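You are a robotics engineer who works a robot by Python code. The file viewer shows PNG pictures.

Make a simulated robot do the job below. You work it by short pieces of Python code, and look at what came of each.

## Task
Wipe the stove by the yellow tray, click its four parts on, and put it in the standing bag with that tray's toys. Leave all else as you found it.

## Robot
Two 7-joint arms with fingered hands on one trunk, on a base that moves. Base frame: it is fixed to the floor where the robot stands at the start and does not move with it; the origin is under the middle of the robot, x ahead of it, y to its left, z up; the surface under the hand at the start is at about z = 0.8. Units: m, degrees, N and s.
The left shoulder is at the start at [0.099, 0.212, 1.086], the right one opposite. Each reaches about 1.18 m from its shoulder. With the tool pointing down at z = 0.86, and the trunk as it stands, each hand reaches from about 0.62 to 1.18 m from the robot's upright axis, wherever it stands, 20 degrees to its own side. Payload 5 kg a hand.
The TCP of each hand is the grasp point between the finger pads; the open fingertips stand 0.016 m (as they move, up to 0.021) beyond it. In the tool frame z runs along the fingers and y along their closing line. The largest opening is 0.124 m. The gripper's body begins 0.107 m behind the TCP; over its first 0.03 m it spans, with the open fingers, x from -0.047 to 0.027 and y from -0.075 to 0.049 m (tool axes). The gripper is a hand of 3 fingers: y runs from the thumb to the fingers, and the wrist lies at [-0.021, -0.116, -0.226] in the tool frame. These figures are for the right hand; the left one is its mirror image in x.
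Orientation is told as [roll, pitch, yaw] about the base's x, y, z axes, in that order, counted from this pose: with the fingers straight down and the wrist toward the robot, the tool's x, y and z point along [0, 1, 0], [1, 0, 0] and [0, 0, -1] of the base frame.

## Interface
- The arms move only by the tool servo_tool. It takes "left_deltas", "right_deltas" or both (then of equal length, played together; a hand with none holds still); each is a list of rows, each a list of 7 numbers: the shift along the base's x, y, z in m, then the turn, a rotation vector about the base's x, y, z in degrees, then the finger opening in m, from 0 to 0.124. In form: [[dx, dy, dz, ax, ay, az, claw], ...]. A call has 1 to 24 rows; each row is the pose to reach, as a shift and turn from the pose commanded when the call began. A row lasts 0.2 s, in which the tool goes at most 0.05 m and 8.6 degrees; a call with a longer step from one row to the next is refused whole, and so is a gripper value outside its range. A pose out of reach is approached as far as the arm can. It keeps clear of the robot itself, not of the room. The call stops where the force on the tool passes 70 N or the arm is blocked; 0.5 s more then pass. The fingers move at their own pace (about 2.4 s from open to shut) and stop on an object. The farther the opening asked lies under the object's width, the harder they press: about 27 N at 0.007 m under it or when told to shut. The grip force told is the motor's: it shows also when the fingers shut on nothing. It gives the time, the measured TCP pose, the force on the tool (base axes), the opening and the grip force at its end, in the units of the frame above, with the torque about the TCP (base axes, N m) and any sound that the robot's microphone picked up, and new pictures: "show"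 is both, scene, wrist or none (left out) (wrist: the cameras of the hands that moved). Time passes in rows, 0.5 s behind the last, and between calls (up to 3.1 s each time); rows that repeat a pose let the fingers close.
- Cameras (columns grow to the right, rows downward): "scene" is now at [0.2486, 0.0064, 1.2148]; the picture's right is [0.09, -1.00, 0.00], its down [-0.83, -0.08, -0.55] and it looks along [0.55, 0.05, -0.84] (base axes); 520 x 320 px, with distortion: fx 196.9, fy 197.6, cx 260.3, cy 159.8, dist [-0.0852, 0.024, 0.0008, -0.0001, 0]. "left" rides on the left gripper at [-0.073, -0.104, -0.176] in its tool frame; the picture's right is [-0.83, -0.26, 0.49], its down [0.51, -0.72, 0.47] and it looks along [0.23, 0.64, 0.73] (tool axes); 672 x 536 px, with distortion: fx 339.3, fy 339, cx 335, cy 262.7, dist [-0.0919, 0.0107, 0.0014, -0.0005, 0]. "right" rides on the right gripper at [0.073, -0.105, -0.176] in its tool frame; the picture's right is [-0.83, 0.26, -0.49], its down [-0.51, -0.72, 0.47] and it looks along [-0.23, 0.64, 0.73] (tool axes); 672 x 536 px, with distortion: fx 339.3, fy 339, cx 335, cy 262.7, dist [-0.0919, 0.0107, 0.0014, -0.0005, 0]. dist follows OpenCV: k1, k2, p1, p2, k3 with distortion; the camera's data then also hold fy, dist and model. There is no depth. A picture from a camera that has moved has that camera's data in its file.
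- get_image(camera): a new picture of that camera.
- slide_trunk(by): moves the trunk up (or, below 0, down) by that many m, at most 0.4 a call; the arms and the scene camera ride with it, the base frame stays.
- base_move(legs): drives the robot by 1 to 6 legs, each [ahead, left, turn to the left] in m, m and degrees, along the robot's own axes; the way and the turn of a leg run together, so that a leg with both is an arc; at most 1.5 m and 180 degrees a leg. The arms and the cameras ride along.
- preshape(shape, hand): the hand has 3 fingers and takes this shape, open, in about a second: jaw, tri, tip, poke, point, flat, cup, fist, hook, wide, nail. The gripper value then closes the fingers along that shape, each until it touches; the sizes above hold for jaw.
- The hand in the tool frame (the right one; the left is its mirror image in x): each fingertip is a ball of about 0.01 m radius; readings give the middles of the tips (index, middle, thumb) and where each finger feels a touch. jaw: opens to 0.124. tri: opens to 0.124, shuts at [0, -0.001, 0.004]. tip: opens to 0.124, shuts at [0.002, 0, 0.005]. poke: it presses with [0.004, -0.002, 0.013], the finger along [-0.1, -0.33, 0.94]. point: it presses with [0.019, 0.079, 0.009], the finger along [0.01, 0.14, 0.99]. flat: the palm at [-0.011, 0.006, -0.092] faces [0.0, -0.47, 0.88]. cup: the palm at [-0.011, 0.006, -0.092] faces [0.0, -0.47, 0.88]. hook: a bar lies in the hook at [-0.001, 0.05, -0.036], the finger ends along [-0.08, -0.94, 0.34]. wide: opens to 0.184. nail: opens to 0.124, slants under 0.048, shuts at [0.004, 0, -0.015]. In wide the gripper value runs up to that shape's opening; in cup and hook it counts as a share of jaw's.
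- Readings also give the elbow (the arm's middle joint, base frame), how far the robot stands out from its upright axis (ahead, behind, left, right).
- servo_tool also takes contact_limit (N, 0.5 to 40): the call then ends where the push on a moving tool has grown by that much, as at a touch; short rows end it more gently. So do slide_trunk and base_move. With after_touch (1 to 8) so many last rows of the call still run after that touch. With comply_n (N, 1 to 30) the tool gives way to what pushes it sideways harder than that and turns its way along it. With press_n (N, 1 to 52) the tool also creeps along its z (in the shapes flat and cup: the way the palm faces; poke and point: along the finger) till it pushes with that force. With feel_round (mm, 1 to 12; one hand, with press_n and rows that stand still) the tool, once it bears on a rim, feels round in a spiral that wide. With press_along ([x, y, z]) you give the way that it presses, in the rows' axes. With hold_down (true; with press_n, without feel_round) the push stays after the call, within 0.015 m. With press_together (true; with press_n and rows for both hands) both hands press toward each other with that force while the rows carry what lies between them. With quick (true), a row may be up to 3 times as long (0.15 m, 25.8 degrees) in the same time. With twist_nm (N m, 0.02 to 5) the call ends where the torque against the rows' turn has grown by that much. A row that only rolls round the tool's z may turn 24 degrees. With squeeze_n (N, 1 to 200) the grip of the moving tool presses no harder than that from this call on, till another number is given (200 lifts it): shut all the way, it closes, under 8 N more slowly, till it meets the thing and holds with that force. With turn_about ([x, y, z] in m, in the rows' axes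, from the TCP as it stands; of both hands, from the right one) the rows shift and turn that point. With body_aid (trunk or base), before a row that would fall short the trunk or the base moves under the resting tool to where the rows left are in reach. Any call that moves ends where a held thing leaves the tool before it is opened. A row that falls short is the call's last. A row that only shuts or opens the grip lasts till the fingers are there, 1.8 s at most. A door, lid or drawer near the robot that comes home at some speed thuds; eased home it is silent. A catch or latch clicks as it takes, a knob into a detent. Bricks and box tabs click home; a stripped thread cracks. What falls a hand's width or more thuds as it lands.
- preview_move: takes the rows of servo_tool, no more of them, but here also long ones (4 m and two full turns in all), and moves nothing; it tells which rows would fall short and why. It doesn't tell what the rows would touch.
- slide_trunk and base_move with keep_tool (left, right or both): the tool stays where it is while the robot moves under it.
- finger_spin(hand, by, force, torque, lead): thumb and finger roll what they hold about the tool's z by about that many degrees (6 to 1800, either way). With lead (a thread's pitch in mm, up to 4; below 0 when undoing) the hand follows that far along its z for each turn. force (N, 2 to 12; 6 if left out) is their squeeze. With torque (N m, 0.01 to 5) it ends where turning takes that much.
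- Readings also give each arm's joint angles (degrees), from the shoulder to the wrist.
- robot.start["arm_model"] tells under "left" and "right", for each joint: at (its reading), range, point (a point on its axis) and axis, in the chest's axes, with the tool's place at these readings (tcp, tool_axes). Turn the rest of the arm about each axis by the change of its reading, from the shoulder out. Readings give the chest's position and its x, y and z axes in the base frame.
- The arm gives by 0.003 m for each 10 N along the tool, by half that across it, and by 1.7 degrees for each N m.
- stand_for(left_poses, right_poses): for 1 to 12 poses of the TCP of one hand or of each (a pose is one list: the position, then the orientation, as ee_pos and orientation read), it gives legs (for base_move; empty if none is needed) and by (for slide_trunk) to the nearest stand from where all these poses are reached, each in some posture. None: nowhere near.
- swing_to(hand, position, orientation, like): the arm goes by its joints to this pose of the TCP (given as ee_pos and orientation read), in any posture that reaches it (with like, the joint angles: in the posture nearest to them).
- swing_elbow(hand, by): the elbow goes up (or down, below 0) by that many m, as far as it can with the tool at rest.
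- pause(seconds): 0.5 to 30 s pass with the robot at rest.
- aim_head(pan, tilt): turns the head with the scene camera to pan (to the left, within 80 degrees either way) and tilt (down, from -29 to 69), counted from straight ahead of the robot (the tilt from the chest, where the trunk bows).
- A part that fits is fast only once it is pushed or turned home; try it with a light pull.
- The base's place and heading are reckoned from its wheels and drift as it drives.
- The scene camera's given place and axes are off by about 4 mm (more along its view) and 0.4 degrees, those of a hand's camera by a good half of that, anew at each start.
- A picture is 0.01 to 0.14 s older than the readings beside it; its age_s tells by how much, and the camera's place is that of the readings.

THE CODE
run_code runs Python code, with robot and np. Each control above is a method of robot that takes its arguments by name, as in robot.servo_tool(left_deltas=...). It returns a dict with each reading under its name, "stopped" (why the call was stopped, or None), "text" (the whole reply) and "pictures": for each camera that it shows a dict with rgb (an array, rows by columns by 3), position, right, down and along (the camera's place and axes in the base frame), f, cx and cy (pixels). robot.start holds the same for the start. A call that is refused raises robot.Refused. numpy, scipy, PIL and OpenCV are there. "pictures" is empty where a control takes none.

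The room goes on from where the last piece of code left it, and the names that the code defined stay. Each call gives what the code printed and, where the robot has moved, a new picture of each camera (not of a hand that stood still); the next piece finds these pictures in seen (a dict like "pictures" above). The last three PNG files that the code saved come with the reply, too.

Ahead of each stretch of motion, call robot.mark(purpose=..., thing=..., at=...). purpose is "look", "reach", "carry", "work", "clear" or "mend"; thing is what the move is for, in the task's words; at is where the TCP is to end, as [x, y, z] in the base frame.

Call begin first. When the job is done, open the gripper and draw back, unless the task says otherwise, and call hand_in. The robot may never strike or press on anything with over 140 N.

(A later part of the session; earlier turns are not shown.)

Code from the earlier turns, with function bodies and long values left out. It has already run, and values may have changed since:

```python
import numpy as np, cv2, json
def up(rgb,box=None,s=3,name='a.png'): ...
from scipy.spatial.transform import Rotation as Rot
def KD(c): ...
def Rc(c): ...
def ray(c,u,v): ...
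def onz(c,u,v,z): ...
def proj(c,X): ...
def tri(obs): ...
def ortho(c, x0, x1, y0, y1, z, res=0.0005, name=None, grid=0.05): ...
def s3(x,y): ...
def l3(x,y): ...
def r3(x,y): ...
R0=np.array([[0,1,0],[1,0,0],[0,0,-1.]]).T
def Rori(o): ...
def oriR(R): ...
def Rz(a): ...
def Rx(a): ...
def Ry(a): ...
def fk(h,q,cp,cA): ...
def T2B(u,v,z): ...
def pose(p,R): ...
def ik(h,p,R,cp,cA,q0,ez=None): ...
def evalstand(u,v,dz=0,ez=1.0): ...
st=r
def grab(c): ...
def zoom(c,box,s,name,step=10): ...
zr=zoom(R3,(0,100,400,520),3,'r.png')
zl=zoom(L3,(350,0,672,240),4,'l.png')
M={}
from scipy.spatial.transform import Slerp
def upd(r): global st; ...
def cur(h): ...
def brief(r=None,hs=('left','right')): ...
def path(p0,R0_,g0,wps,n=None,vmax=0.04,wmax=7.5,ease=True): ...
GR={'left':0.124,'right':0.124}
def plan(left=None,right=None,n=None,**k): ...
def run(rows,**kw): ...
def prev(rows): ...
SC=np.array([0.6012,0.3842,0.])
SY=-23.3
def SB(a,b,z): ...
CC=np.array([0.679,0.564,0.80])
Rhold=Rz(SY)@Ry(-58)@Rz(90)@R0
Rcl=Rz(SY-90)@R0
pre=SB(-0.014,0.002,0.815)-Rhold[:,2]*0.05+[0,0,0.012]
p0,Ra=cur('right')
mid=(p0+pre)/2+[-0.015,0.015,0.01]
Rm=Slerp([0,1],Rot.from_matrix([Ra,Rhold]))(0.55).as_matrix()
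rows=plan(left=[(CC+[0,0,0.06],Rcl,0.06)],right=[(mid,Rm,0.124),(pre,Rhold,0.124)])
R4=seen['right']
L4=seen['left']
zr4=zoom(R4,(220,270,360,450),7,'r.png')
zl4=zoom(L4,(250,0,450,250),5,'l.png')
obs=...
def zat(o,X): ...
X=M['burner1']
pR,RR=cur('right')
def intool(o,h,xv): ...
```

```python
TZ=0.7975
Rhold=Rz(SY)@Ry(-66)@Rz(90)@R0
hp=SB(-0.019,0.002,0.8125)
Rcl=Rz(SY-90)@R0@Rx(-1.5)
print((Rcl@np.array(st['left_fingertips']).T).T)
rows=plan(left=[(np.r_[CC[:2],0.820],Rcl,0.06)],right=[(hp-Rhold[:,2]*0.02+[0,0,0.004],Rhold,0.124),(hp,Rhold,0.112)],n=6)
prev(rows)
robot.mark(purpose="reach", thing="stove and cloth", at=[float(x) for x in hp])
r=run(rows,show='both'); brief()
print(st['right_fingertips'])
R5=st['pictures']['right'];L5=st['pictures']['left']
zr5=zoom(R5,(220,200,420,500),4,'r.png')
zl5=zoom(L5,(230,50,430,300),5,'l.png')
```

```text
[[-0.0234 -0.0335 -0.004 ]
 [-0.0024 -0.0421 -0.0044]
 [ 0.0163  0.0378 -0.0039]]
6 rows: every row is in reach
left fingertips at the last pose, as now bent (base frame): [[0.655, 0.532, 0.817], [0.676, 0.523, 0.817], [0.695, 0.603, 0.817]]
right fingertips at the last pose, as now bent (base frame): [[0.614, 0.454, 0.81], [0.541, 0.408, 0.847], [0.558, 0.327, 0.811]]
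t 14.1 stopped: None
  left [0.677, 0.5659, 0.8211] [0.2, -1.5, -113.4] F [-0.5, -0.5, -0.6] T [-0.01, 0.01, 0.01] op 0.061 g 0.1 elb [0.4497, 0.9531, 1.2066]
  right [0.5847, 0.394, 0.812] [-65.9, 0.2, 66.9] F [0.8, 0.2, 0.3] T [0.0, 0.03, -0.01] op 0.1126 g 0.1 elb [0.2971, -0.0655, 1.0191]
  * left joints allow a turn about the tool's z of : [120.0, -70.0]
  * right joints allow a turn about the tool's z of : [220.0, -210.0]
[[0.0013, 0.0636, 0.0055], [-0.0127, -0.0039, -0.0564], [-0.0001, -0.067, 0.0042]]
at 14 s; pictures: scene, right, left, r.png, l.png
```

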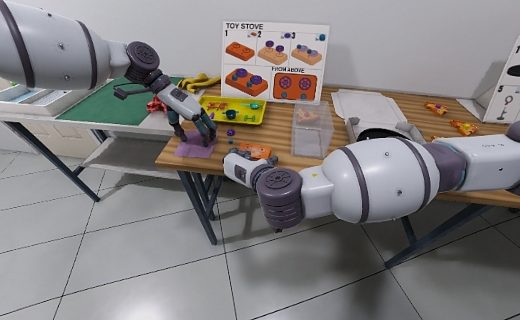

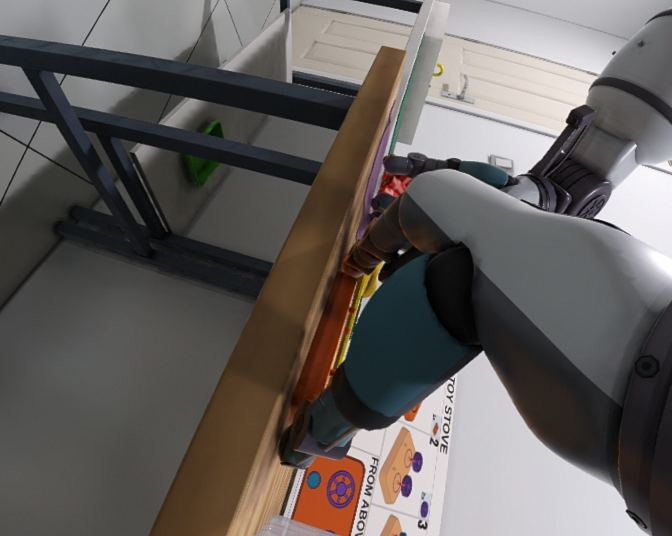

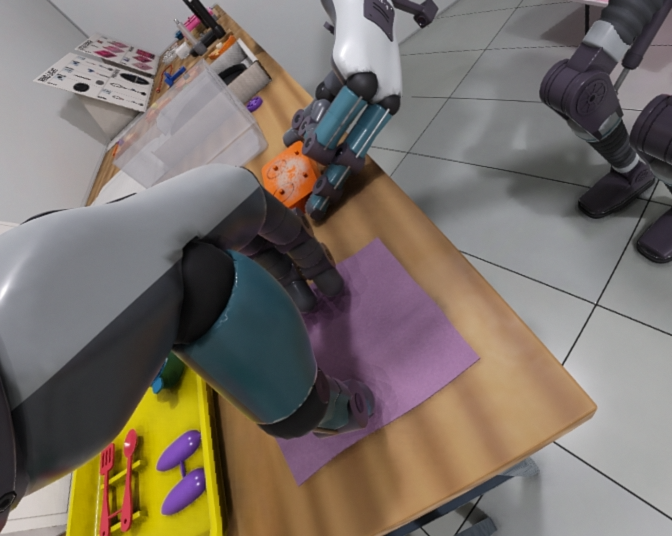

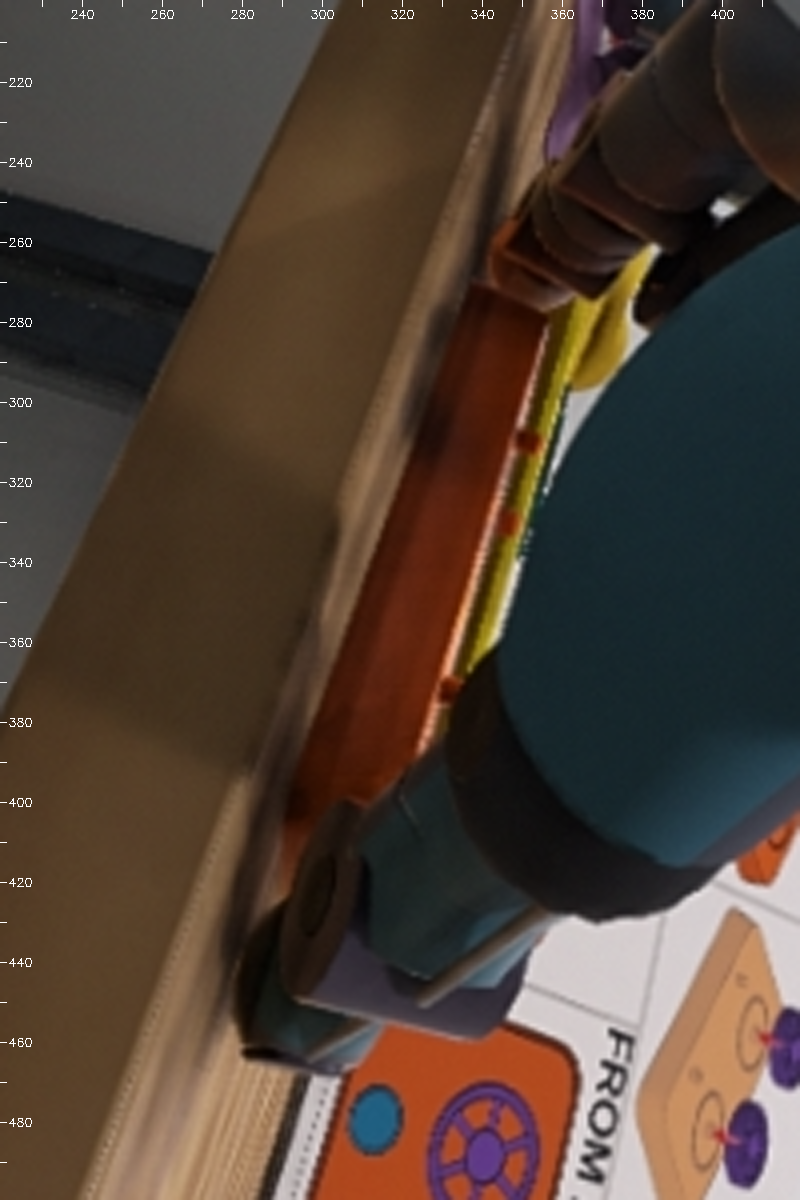

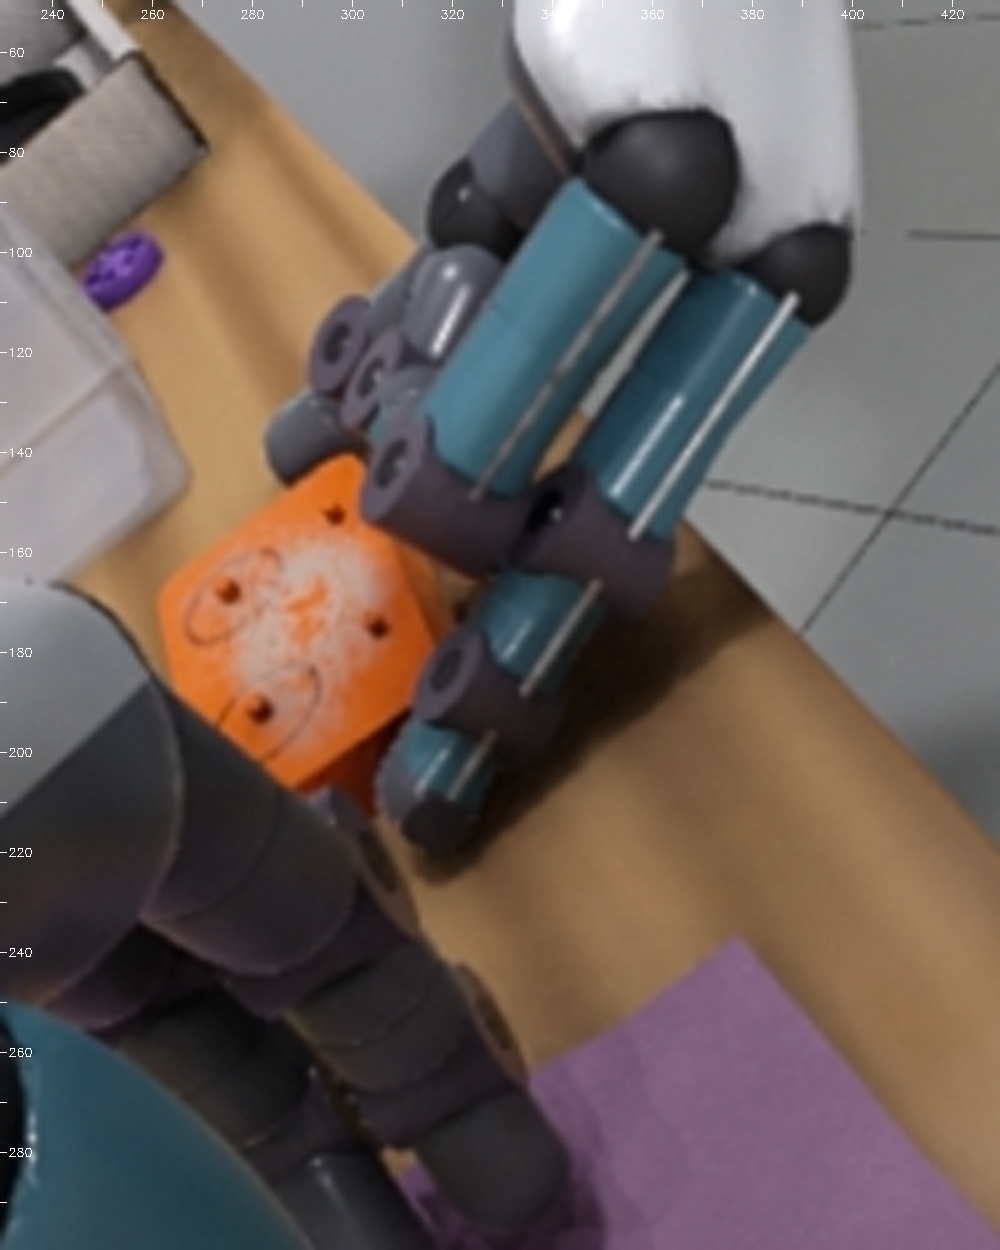

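```python
robot.mark(purpose="work", thing="stove", at=[float(x) for x in hp])
r=run({'right_deltas':[[0,0,0,0,0,0,0.085]]},squeeze_n=18); brief(hs=('right',)); print(st['right_fingertips'])
robot.mark(purpose="reach", thing="cloth", at=[0.678,0.565,0.813])
r=run({'left_deltas':[[0,0,-0.004,0,0,0,0.06],[0,0,-0.008,0,0,0,0.06],[0,0,-0.012,0,0,0,0.06]]},contact_limit=2.5); brief(hs=('left',))
```

```text
t 14.8 stopped: None
  right [0.5846, 0.394, 0.812] [-65.7, 0.1, 66.8] F [0.2, -0.1, 0.2] T [-0.01, 0.01, -0.02] op 0.0978 g 17.5 elb [0.2971, -0.0655, 1.0191]
  * left_mean force : [0.35, -0.01, 0.05]
  * right_mean force : [-0.08, -0.08, 0.12]
  * right_touch : [[-0.0003, 0.0505, 0.0032], None, [0.0008, -0.0497, 0.0024]]
  * right joints allow a turn about the tool's z of : [220.0, -210.0]
[[-0.0003, 0.0572, 0.0047], [-0.0126, -0.004, -0.057], [-0.0003, -0.0591, 0.0036]]
t 15.8 stopped: stopped in row 3 (left hand): the force on the tool changed by as much as was asked; the commanded pose now lies on the row's line, as far along as the tool got
  left [0.6783, 0.5654, 0.8161] [0.3, -1.4, -113.4] F [-0.3, -0.5, -0.3] T [0.01, 0.01, -0.03] op 0.0605 g 0.1 elb [0.4518, 0.9537, 1.2091]
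  * right_touch : [[0.0009, 0.0491, 0.0042], None, [0.0002, -0.05, 0.0042]]
  * left joints allow a turn about the tool's z of : [120.0, -70.0]
  * stopped in row 3 (left hand) : the force on the tool changed by as much as was asked; the commanded pose now lies on the row's line, as far along as the tool got
at 16 s; pictures: scene, right, left
```

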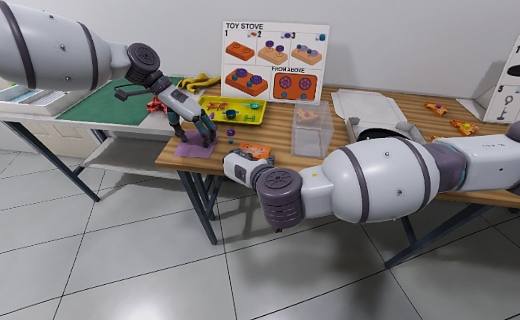

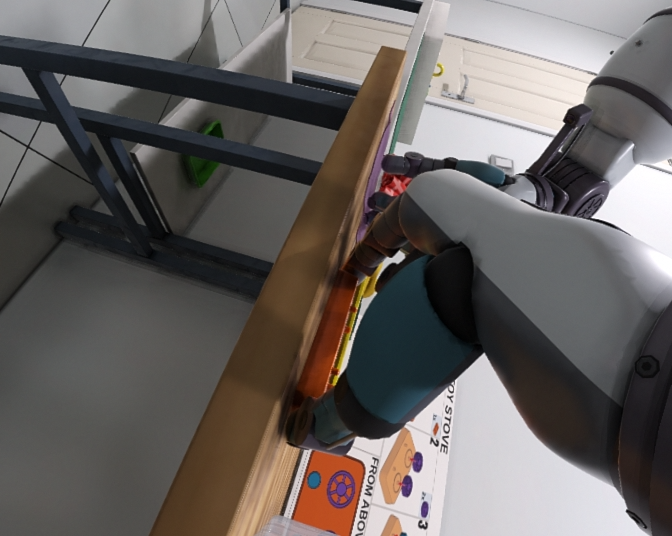

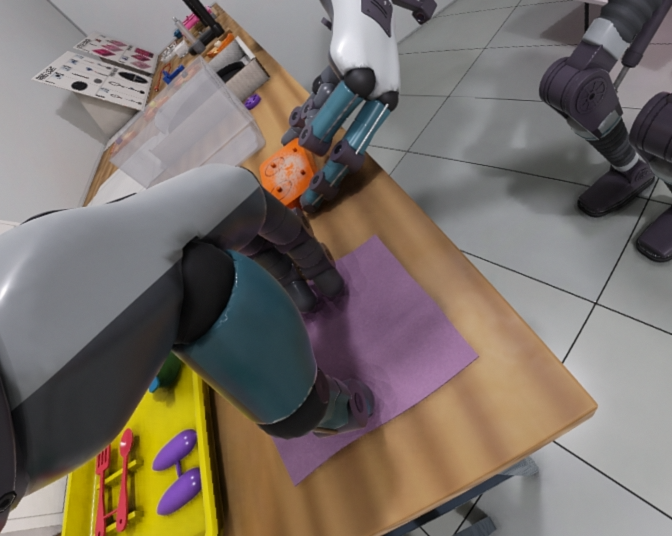

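```python
robot.mark(purpose="work", thing="cloth", at=[0.678,0.565,0.813])
r=run({'left_deltas':[[0,0,0,0,0,0,0.06]]*3+[[0,0,0,0,0,0,0.0]]+[[0,0,0,0,0,0,0.0]]},press_n=4,press_along=[0,0,-1],show='both'); brief(hs=('left',)); print(st['left_fingertips'])
zoom(st['pictures']['left'],(230,180,500,500),4,'l.png');
zoom(st['pictures']['right'],(320,100,460,260),6,'r.png');
```

```text
t 17.9 stopped: None
  left [0.6786, 0.5658, 0.8164] [0.3, -1.1, -113.3] F [0.7, 1.9, 5.3] T [0.22, -0.08, 0.02] op 0.0269 g 0.0 elb [0.4487, 0.9542, 1.2059]
  * left_mean force : [0.34, 1.19, 3.83]
  * left_touch : [None, None, [-0.005, -0.0362, 0.0173]]
  * right_mean force : [0.0, -0.16, 0.09]
  * right_touch : [[0.0001, 0.0492, 0.0034], None, [0.0002, -0.0502, 0.0041]]
  * left joints allow a turn about the tool's z of : [120.0, -70.0]
[[-0.0084, 0.0196, 0.0042], [0.015, 0.0189, 0.0049], [0.0002, -0.031, 0.0043]]
Traceback (most recent call last):
  File "code15", line 5, in <module>
    zoom(st['pictures']['right'],(320,100,460,260),6,'r.png');
         ~~~~~~~~~~~~~~^^^^^^^^^
KeyError: 'right'
at 18 s; pictures: scene, left, l.png
```

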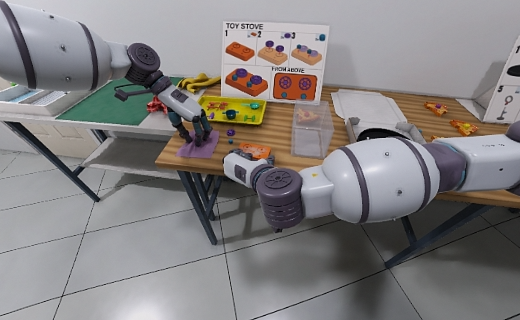

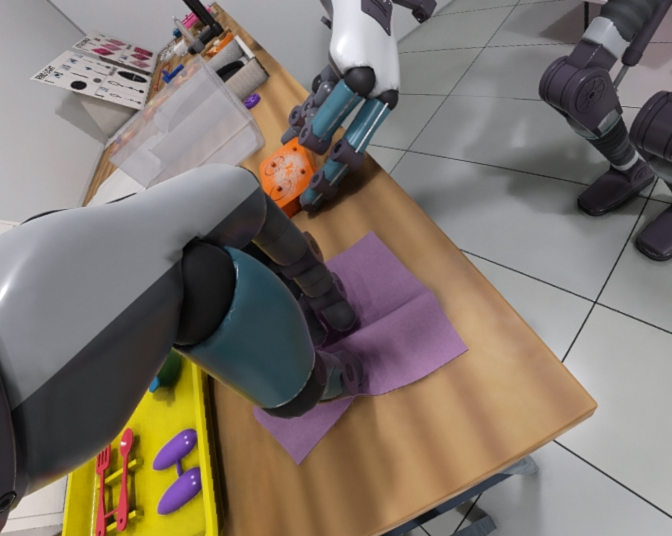

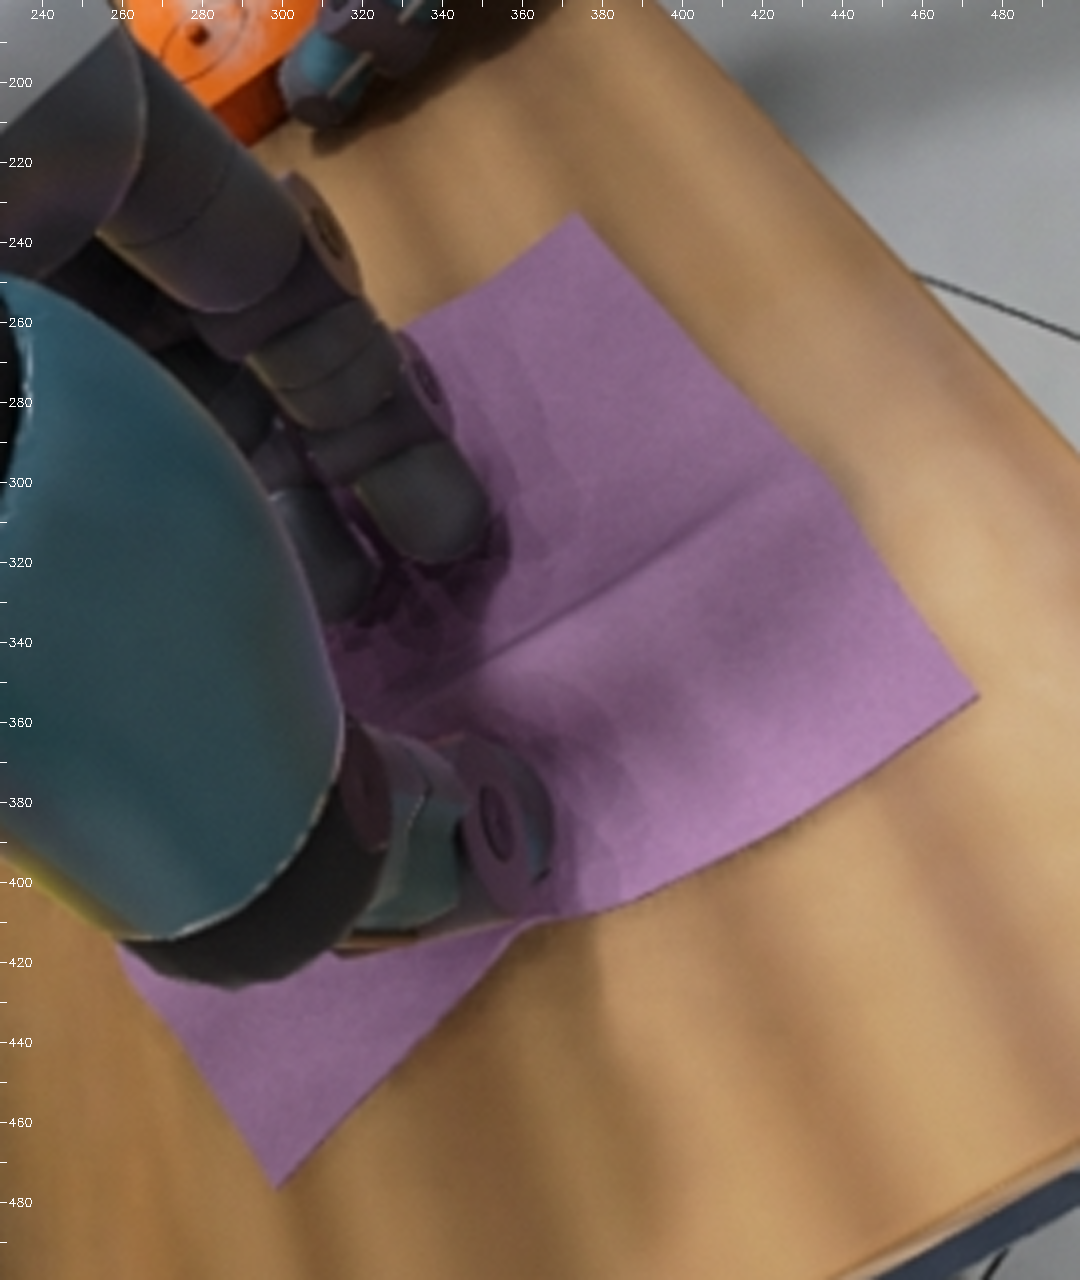

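```python
g=robot.get_image(camera='left'); print([k for k in g]); print(g['text'])
Lc=g['pictures']['left']
zoom(Lc,(230,180,500,500),4,'l.png');
Rc_=grab('right'); zoom(Rc_,(320,100,460,260),6,'r.png');
```

```text
['stopped', 'text', 'taken', 'pictures']
taken
at 18 s; pictures: l.png, r.png
```

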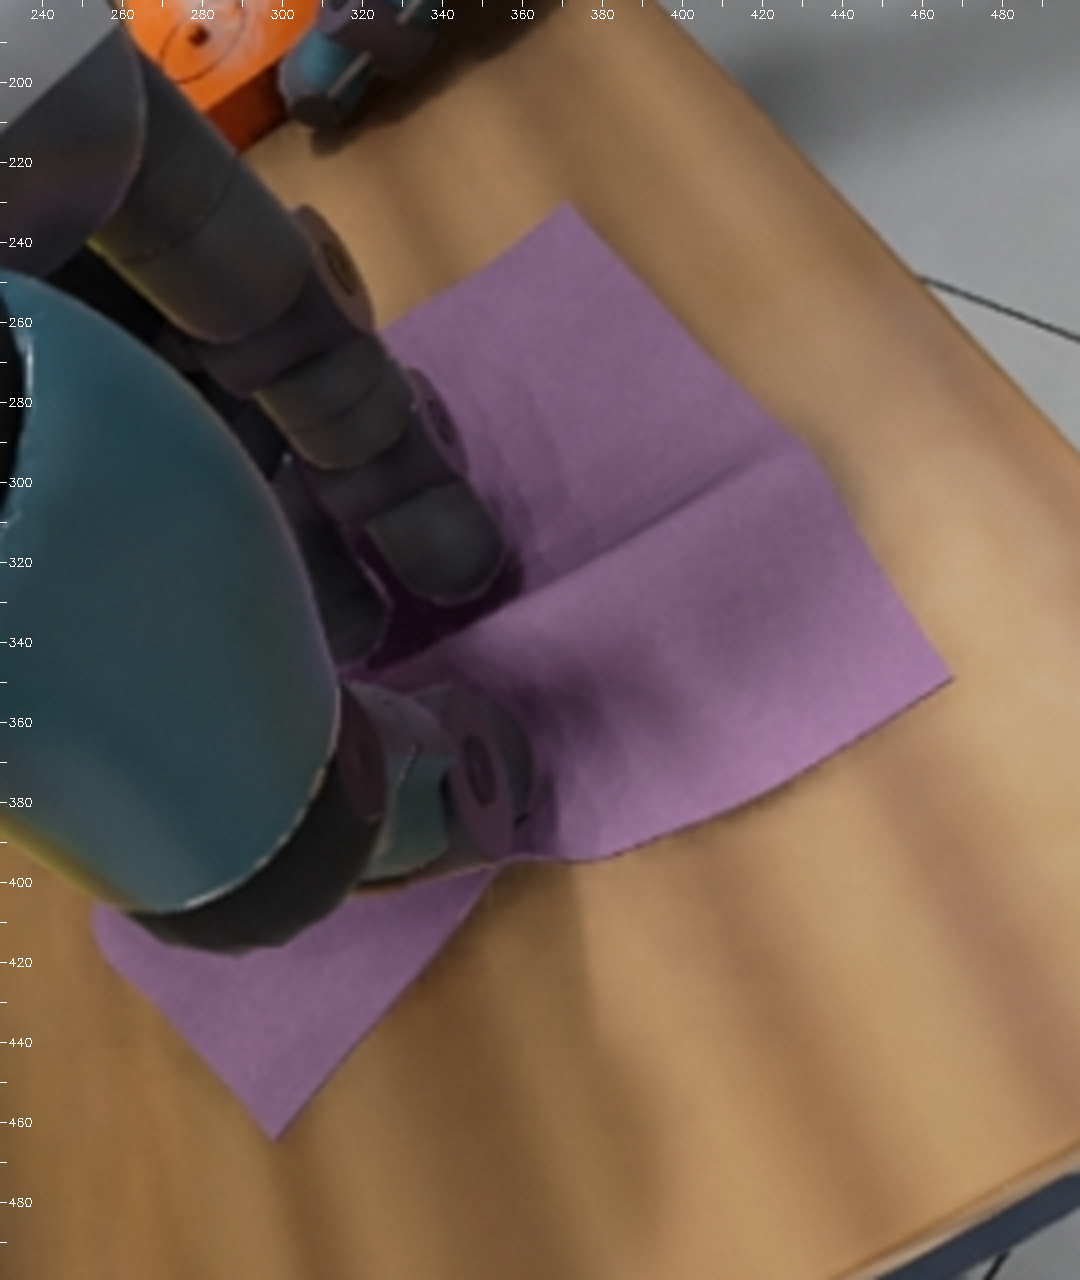

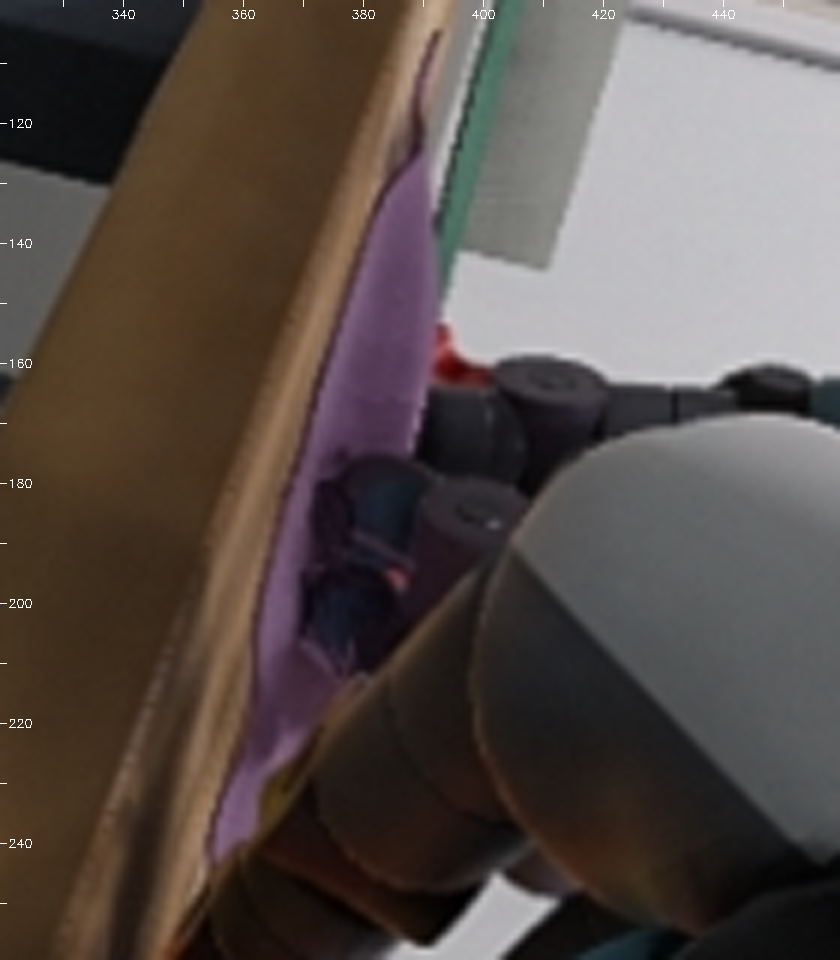

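```python
r=run({'left_deltas':[[0,0,0,0,0,0,0.0]]*2}); brief(hs=('left',)); print(st['left_fingertips'])
zoom(grab('left'),(230,180,500,500),4,'l.png');
```

```text
t 19.3 stopped: None
  left [0.6784, 0.5657, 0.8166] [0.3, -1.3, -113.3] F [0.6, 2.1, 4.9] T [0.17, -0.04, 0.01] op 0.0 g 26.4 elb [0.4487, 0.9542, 1.2059]
  * left_mean force : [0.29, 1.61, 5.23]
  * left_touch : [None, None, [-0.0044, -0.0208, 0.0167]]
  * right_mean force : [-0.15, -0.1, 0.06]
  * right_touch : [[-0.0005, 0.0492, 0.0051], None, [-0.0001, -0.0502, 0.0039]]
  * left joints allow a turn about the tool's z of : [120.0, -70.0]
[[-0.0096, 0.0022, 0.0053], [0.015, 0.0009, 0.004], [-0.0002, -0.0148, 0.0042]]
at 20 s; pictures: scene, left, l.png
```

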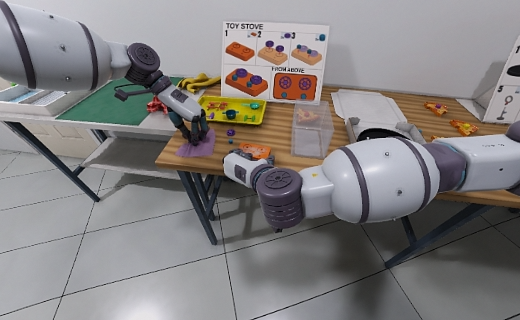

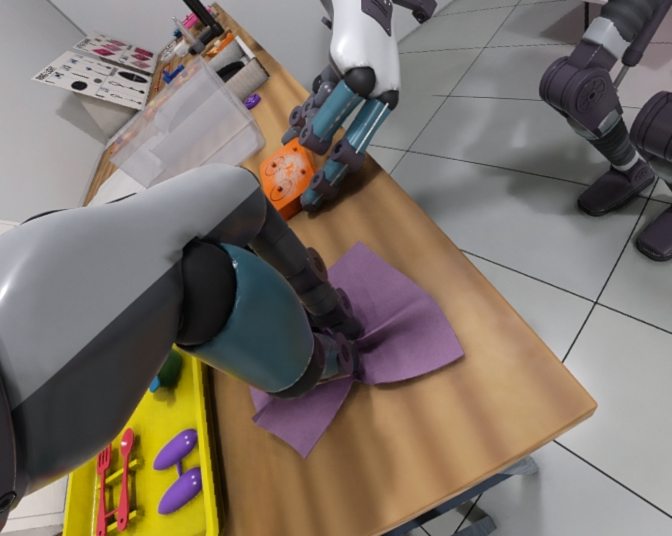

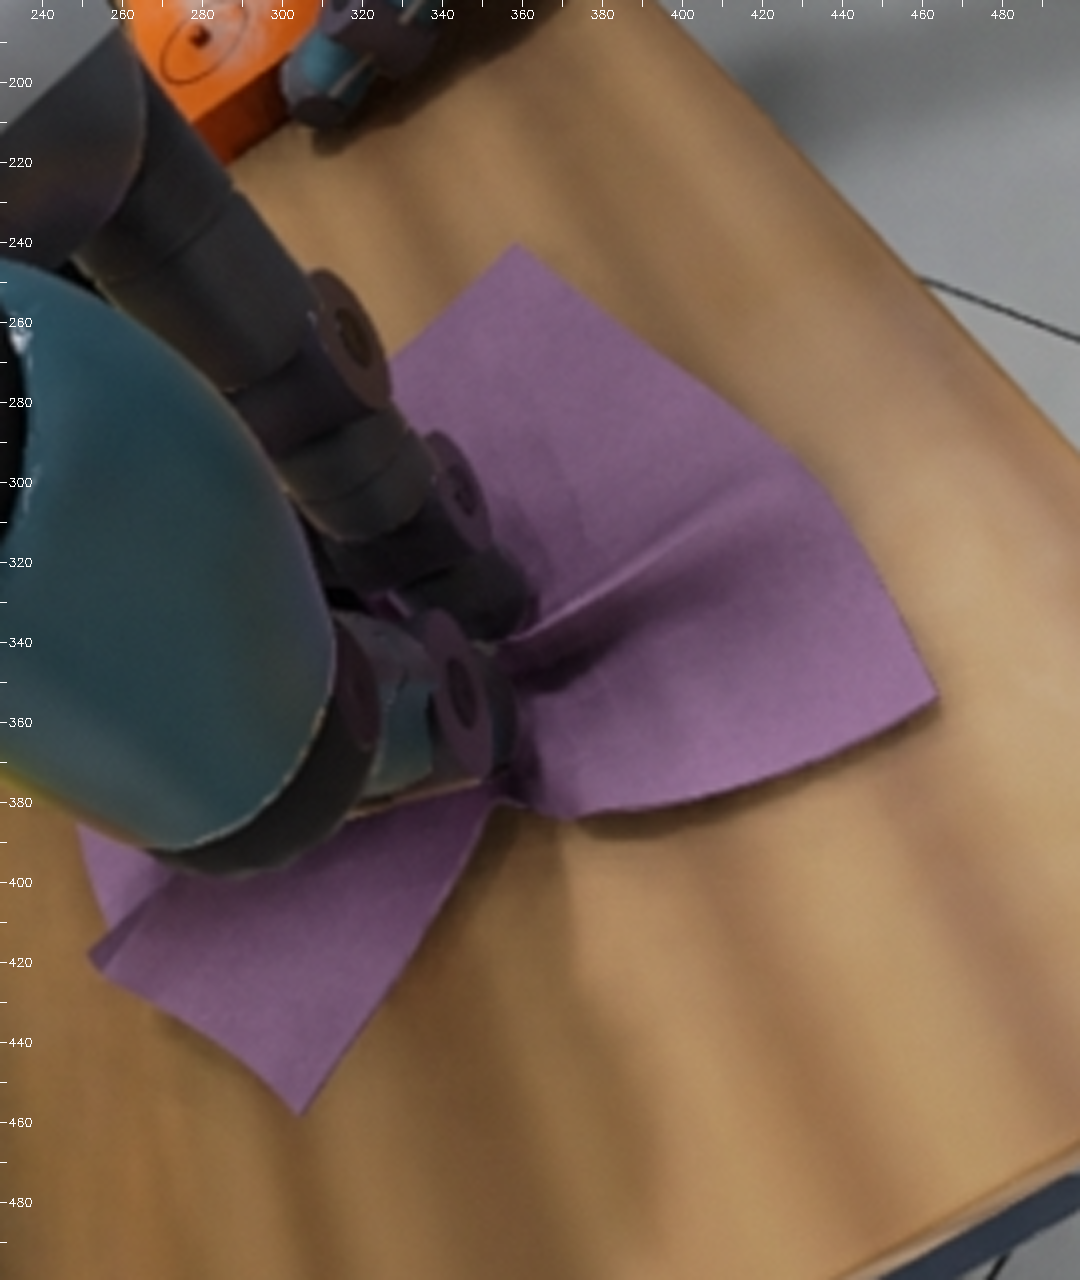

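```python
p,R=cur('left')
Rw=Rz(SY-90)@R0@Rx(3.0)
robot.mark(purpose="carry", thing="cloth", at=[0.655,0.52,0.91])
rows=plan(left=[(p+[0,0,0.04],R,0.0),(np.array([0.66,0.53,0.905]),Rw,0.0)],vmax=0.025)
r=run(rows,show='both'); brief(hs=('left',)); print(st['left_fingertips'])
Rc_=grab('right'); zoom(Rc_,(300,80,520,320),4,'r.png');
zoom(st['pictures']['scene'],(130,50,330,200),6,'s.png');
```

```text
t 21.5 stopped: None
  left [0.6602, 0.5306, 0.903] [-0.2, 2.5, -113.4] F [0.2, -0.3, 0.3] T [0.0, 0.01, -0.01] op 0.0 g 27.5 elb [0.4413, 0.9359, 1.2643]
  * right_touch : [[0.0006, 0.0492, 0.0038], None, [-0.0007, -0.0492, 0.0021]]
  * left joints allow a turn about the tool's z of : [130.0, -60.0]
[[-0.0096, 0.0022, 0.0053], [0.0139, 0.0002, 0.0037], [0.0002, -0.0138, 0.0043]]
at 23 s; pictures: scene, left, r.png, s.png
```

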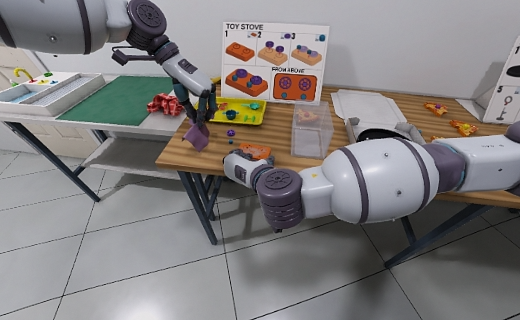

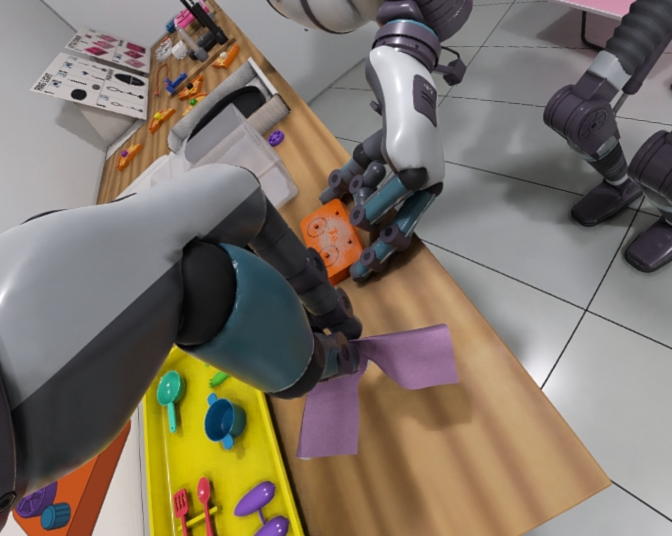

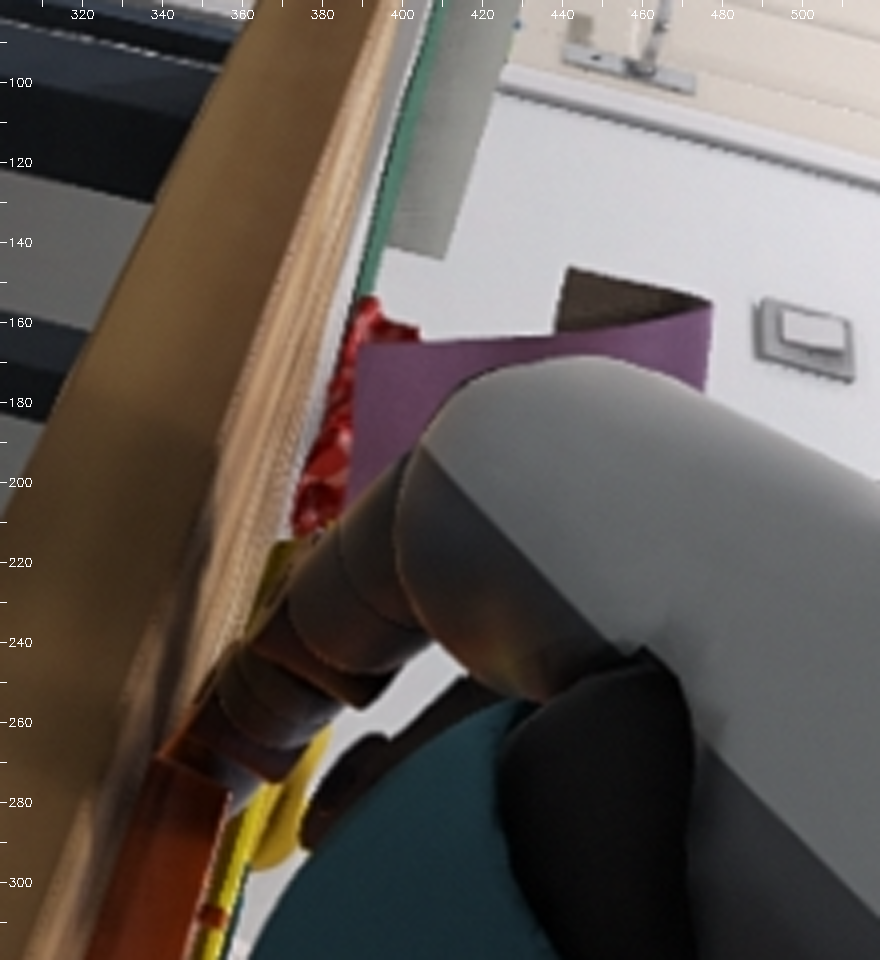

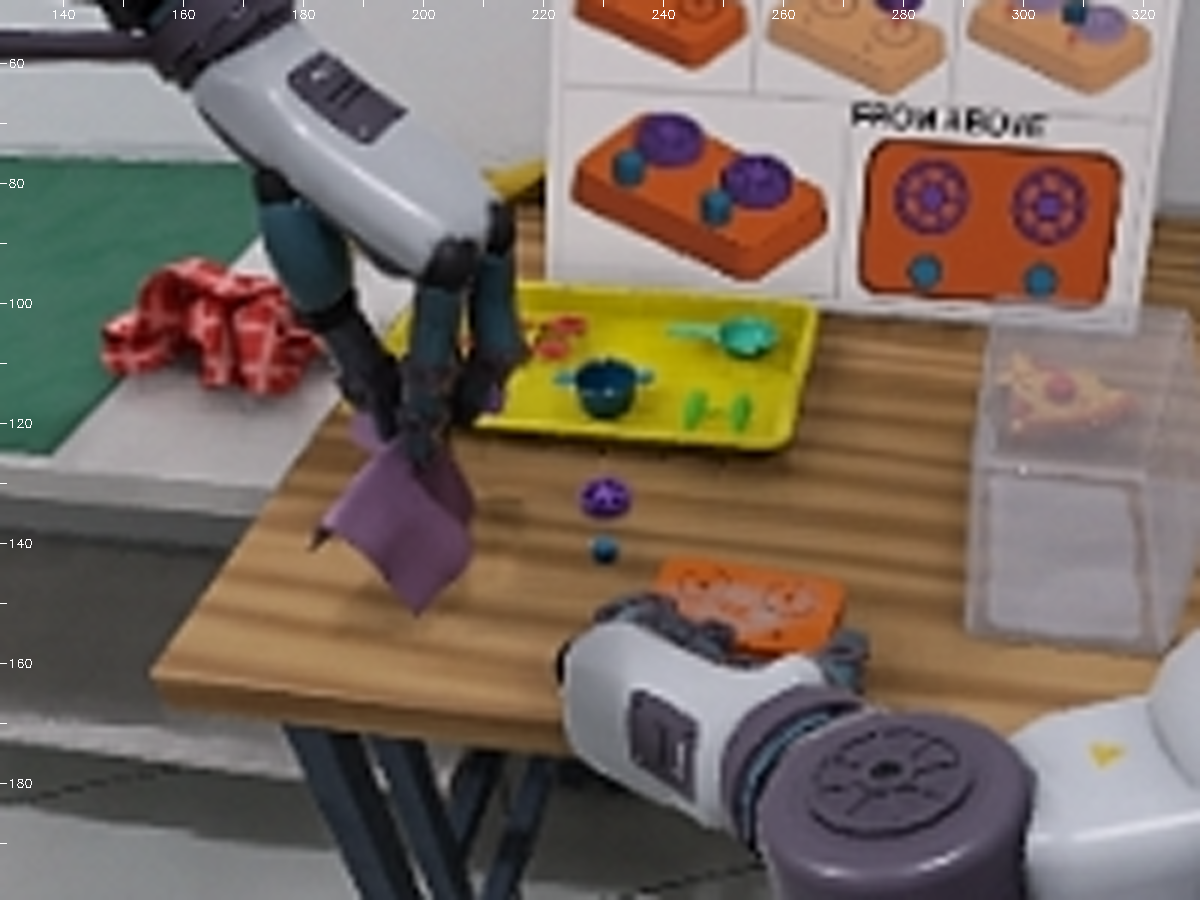

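```python
Lc=seen['left'];Sc=seen['scene']
def inS(X): return (Rz(-SY)@(np.array(X)-SC))
p,R=cur('left')
for o in ([(Rc_,389,166),(Sc,199,151)],[(Rc_,389,166),(Lc,457,383)],[(Rc_,477,155),(Lc,447,323)],[(Rc_,442,146),(Lc,457,383)],[(Rc_,442,146),(Sc,181.5,140)]):
    X,e=tri(o); print(X,e,Rz(-SY)@(X-p))
rows=plan(left=[(SB(0.012,0.03,0.915),Rw,0.0),(SB(0.008,-0.035,0.90),Rw,0.0),(SB(0.006,-0.025,0.868),Rw,0.0),(SB(0.005,0.005,0.842),Rw,0.0)],vmax=0.02)
prev(rows)
```

```text
[0.6341 0.555  0.8144] [0.0028, 0.0028] [-0.0336  0.0121 -0.0886]
[0.6399 0.5747 0.8111] [0.0105, 0.0105] [-0.0361  0.0324 -0.0919]
[0.6102 0.575  0.8839] [0.0004, 0.0004] [-0.0635  0.021  -0.0191]
[0.6336 0.5944 0.8564] [0.0002, 0.0002] [-0.0496  0.0481 -0.0466]
[0.6412 0.5973 0.8585] [0.0031, 0.0031] [-0.0438  0.0538 -0.0445]
16 rows: every row is in reach
left fingertips at the last pose, as now bent (base frame): [[0.598, 0.388, 0.837], [0.62, 0.381, 0.838], [0.613, 0.399, 0.839]]
at 28 s; pictures: scene
```

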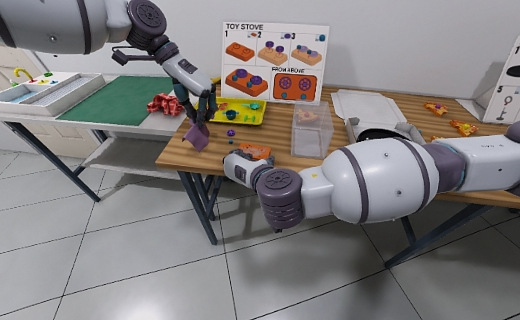

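```python
rows=plan(left=[(SB(0.016,0.05,0.925),Rw,0.0),(SB(0.012,-0.045,0.912),Rw,0.0),(SB(0.008,-0.035,0.878),Rw,0.0),(SB(0.005,-0.008,0.852),Rw,0.0),(SB(0.004,0.015,0.839),Rw,0.0)],vmax=0.02)
prev(rows)
robot.mark(purpose="carry", thing="cloth", at=[float(x) for x in SB(0.004,0.015,0.839)])
r=run(rows,show='both'); brief(); print(inS(cur('left')[0]))
Rc_=grab('right'); zoom(Rc_,(260,200,460,480),4,'r.png');
zoom(st['pictures']['left'],(230,180,500,500),4,'l.png');
zoom(st['pictures']['scene'],(180,80,340,200),7,'s.png');
```

```text
18 rows: every row is in reach
left fingertips at the last pose, as now bent (base frame): [[0.601, 0.398, 0.834], [0.623, 0.39, 0.835], [0.616, 0.409, 0.836]]
t 34.1 stopped: None
  left [0.6096, 0.3956, 0.8398] [0.0, 3.1, -113.2] F [0.7, -0.7, 0.1] T [-0.05, 0.01, 0.0] op 0.0 g 26.9 elb [0.5027, 0.8717, 1.1978]
  right [0.5846, 0.394, 0.8121] [-65.7, 0.0, 66.8] F [0.6, 0.4, 0.6] T [-0.01, -0.01, -0.02] op 0.0971 g 17.9 elb [0.2979, -0.0649, 1.0176]
  * right_touch : [[0.0009, 0.0496, 0.0046], None, [0.0002, -0.0501, 0.0041]]
  * left joints allow a turn about the tool's z of : [60.0, -40.0]
[0.0032 0.0138 0.8398]
at 34 s; pictures: scene, left, r.png, l.png, s.png
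```

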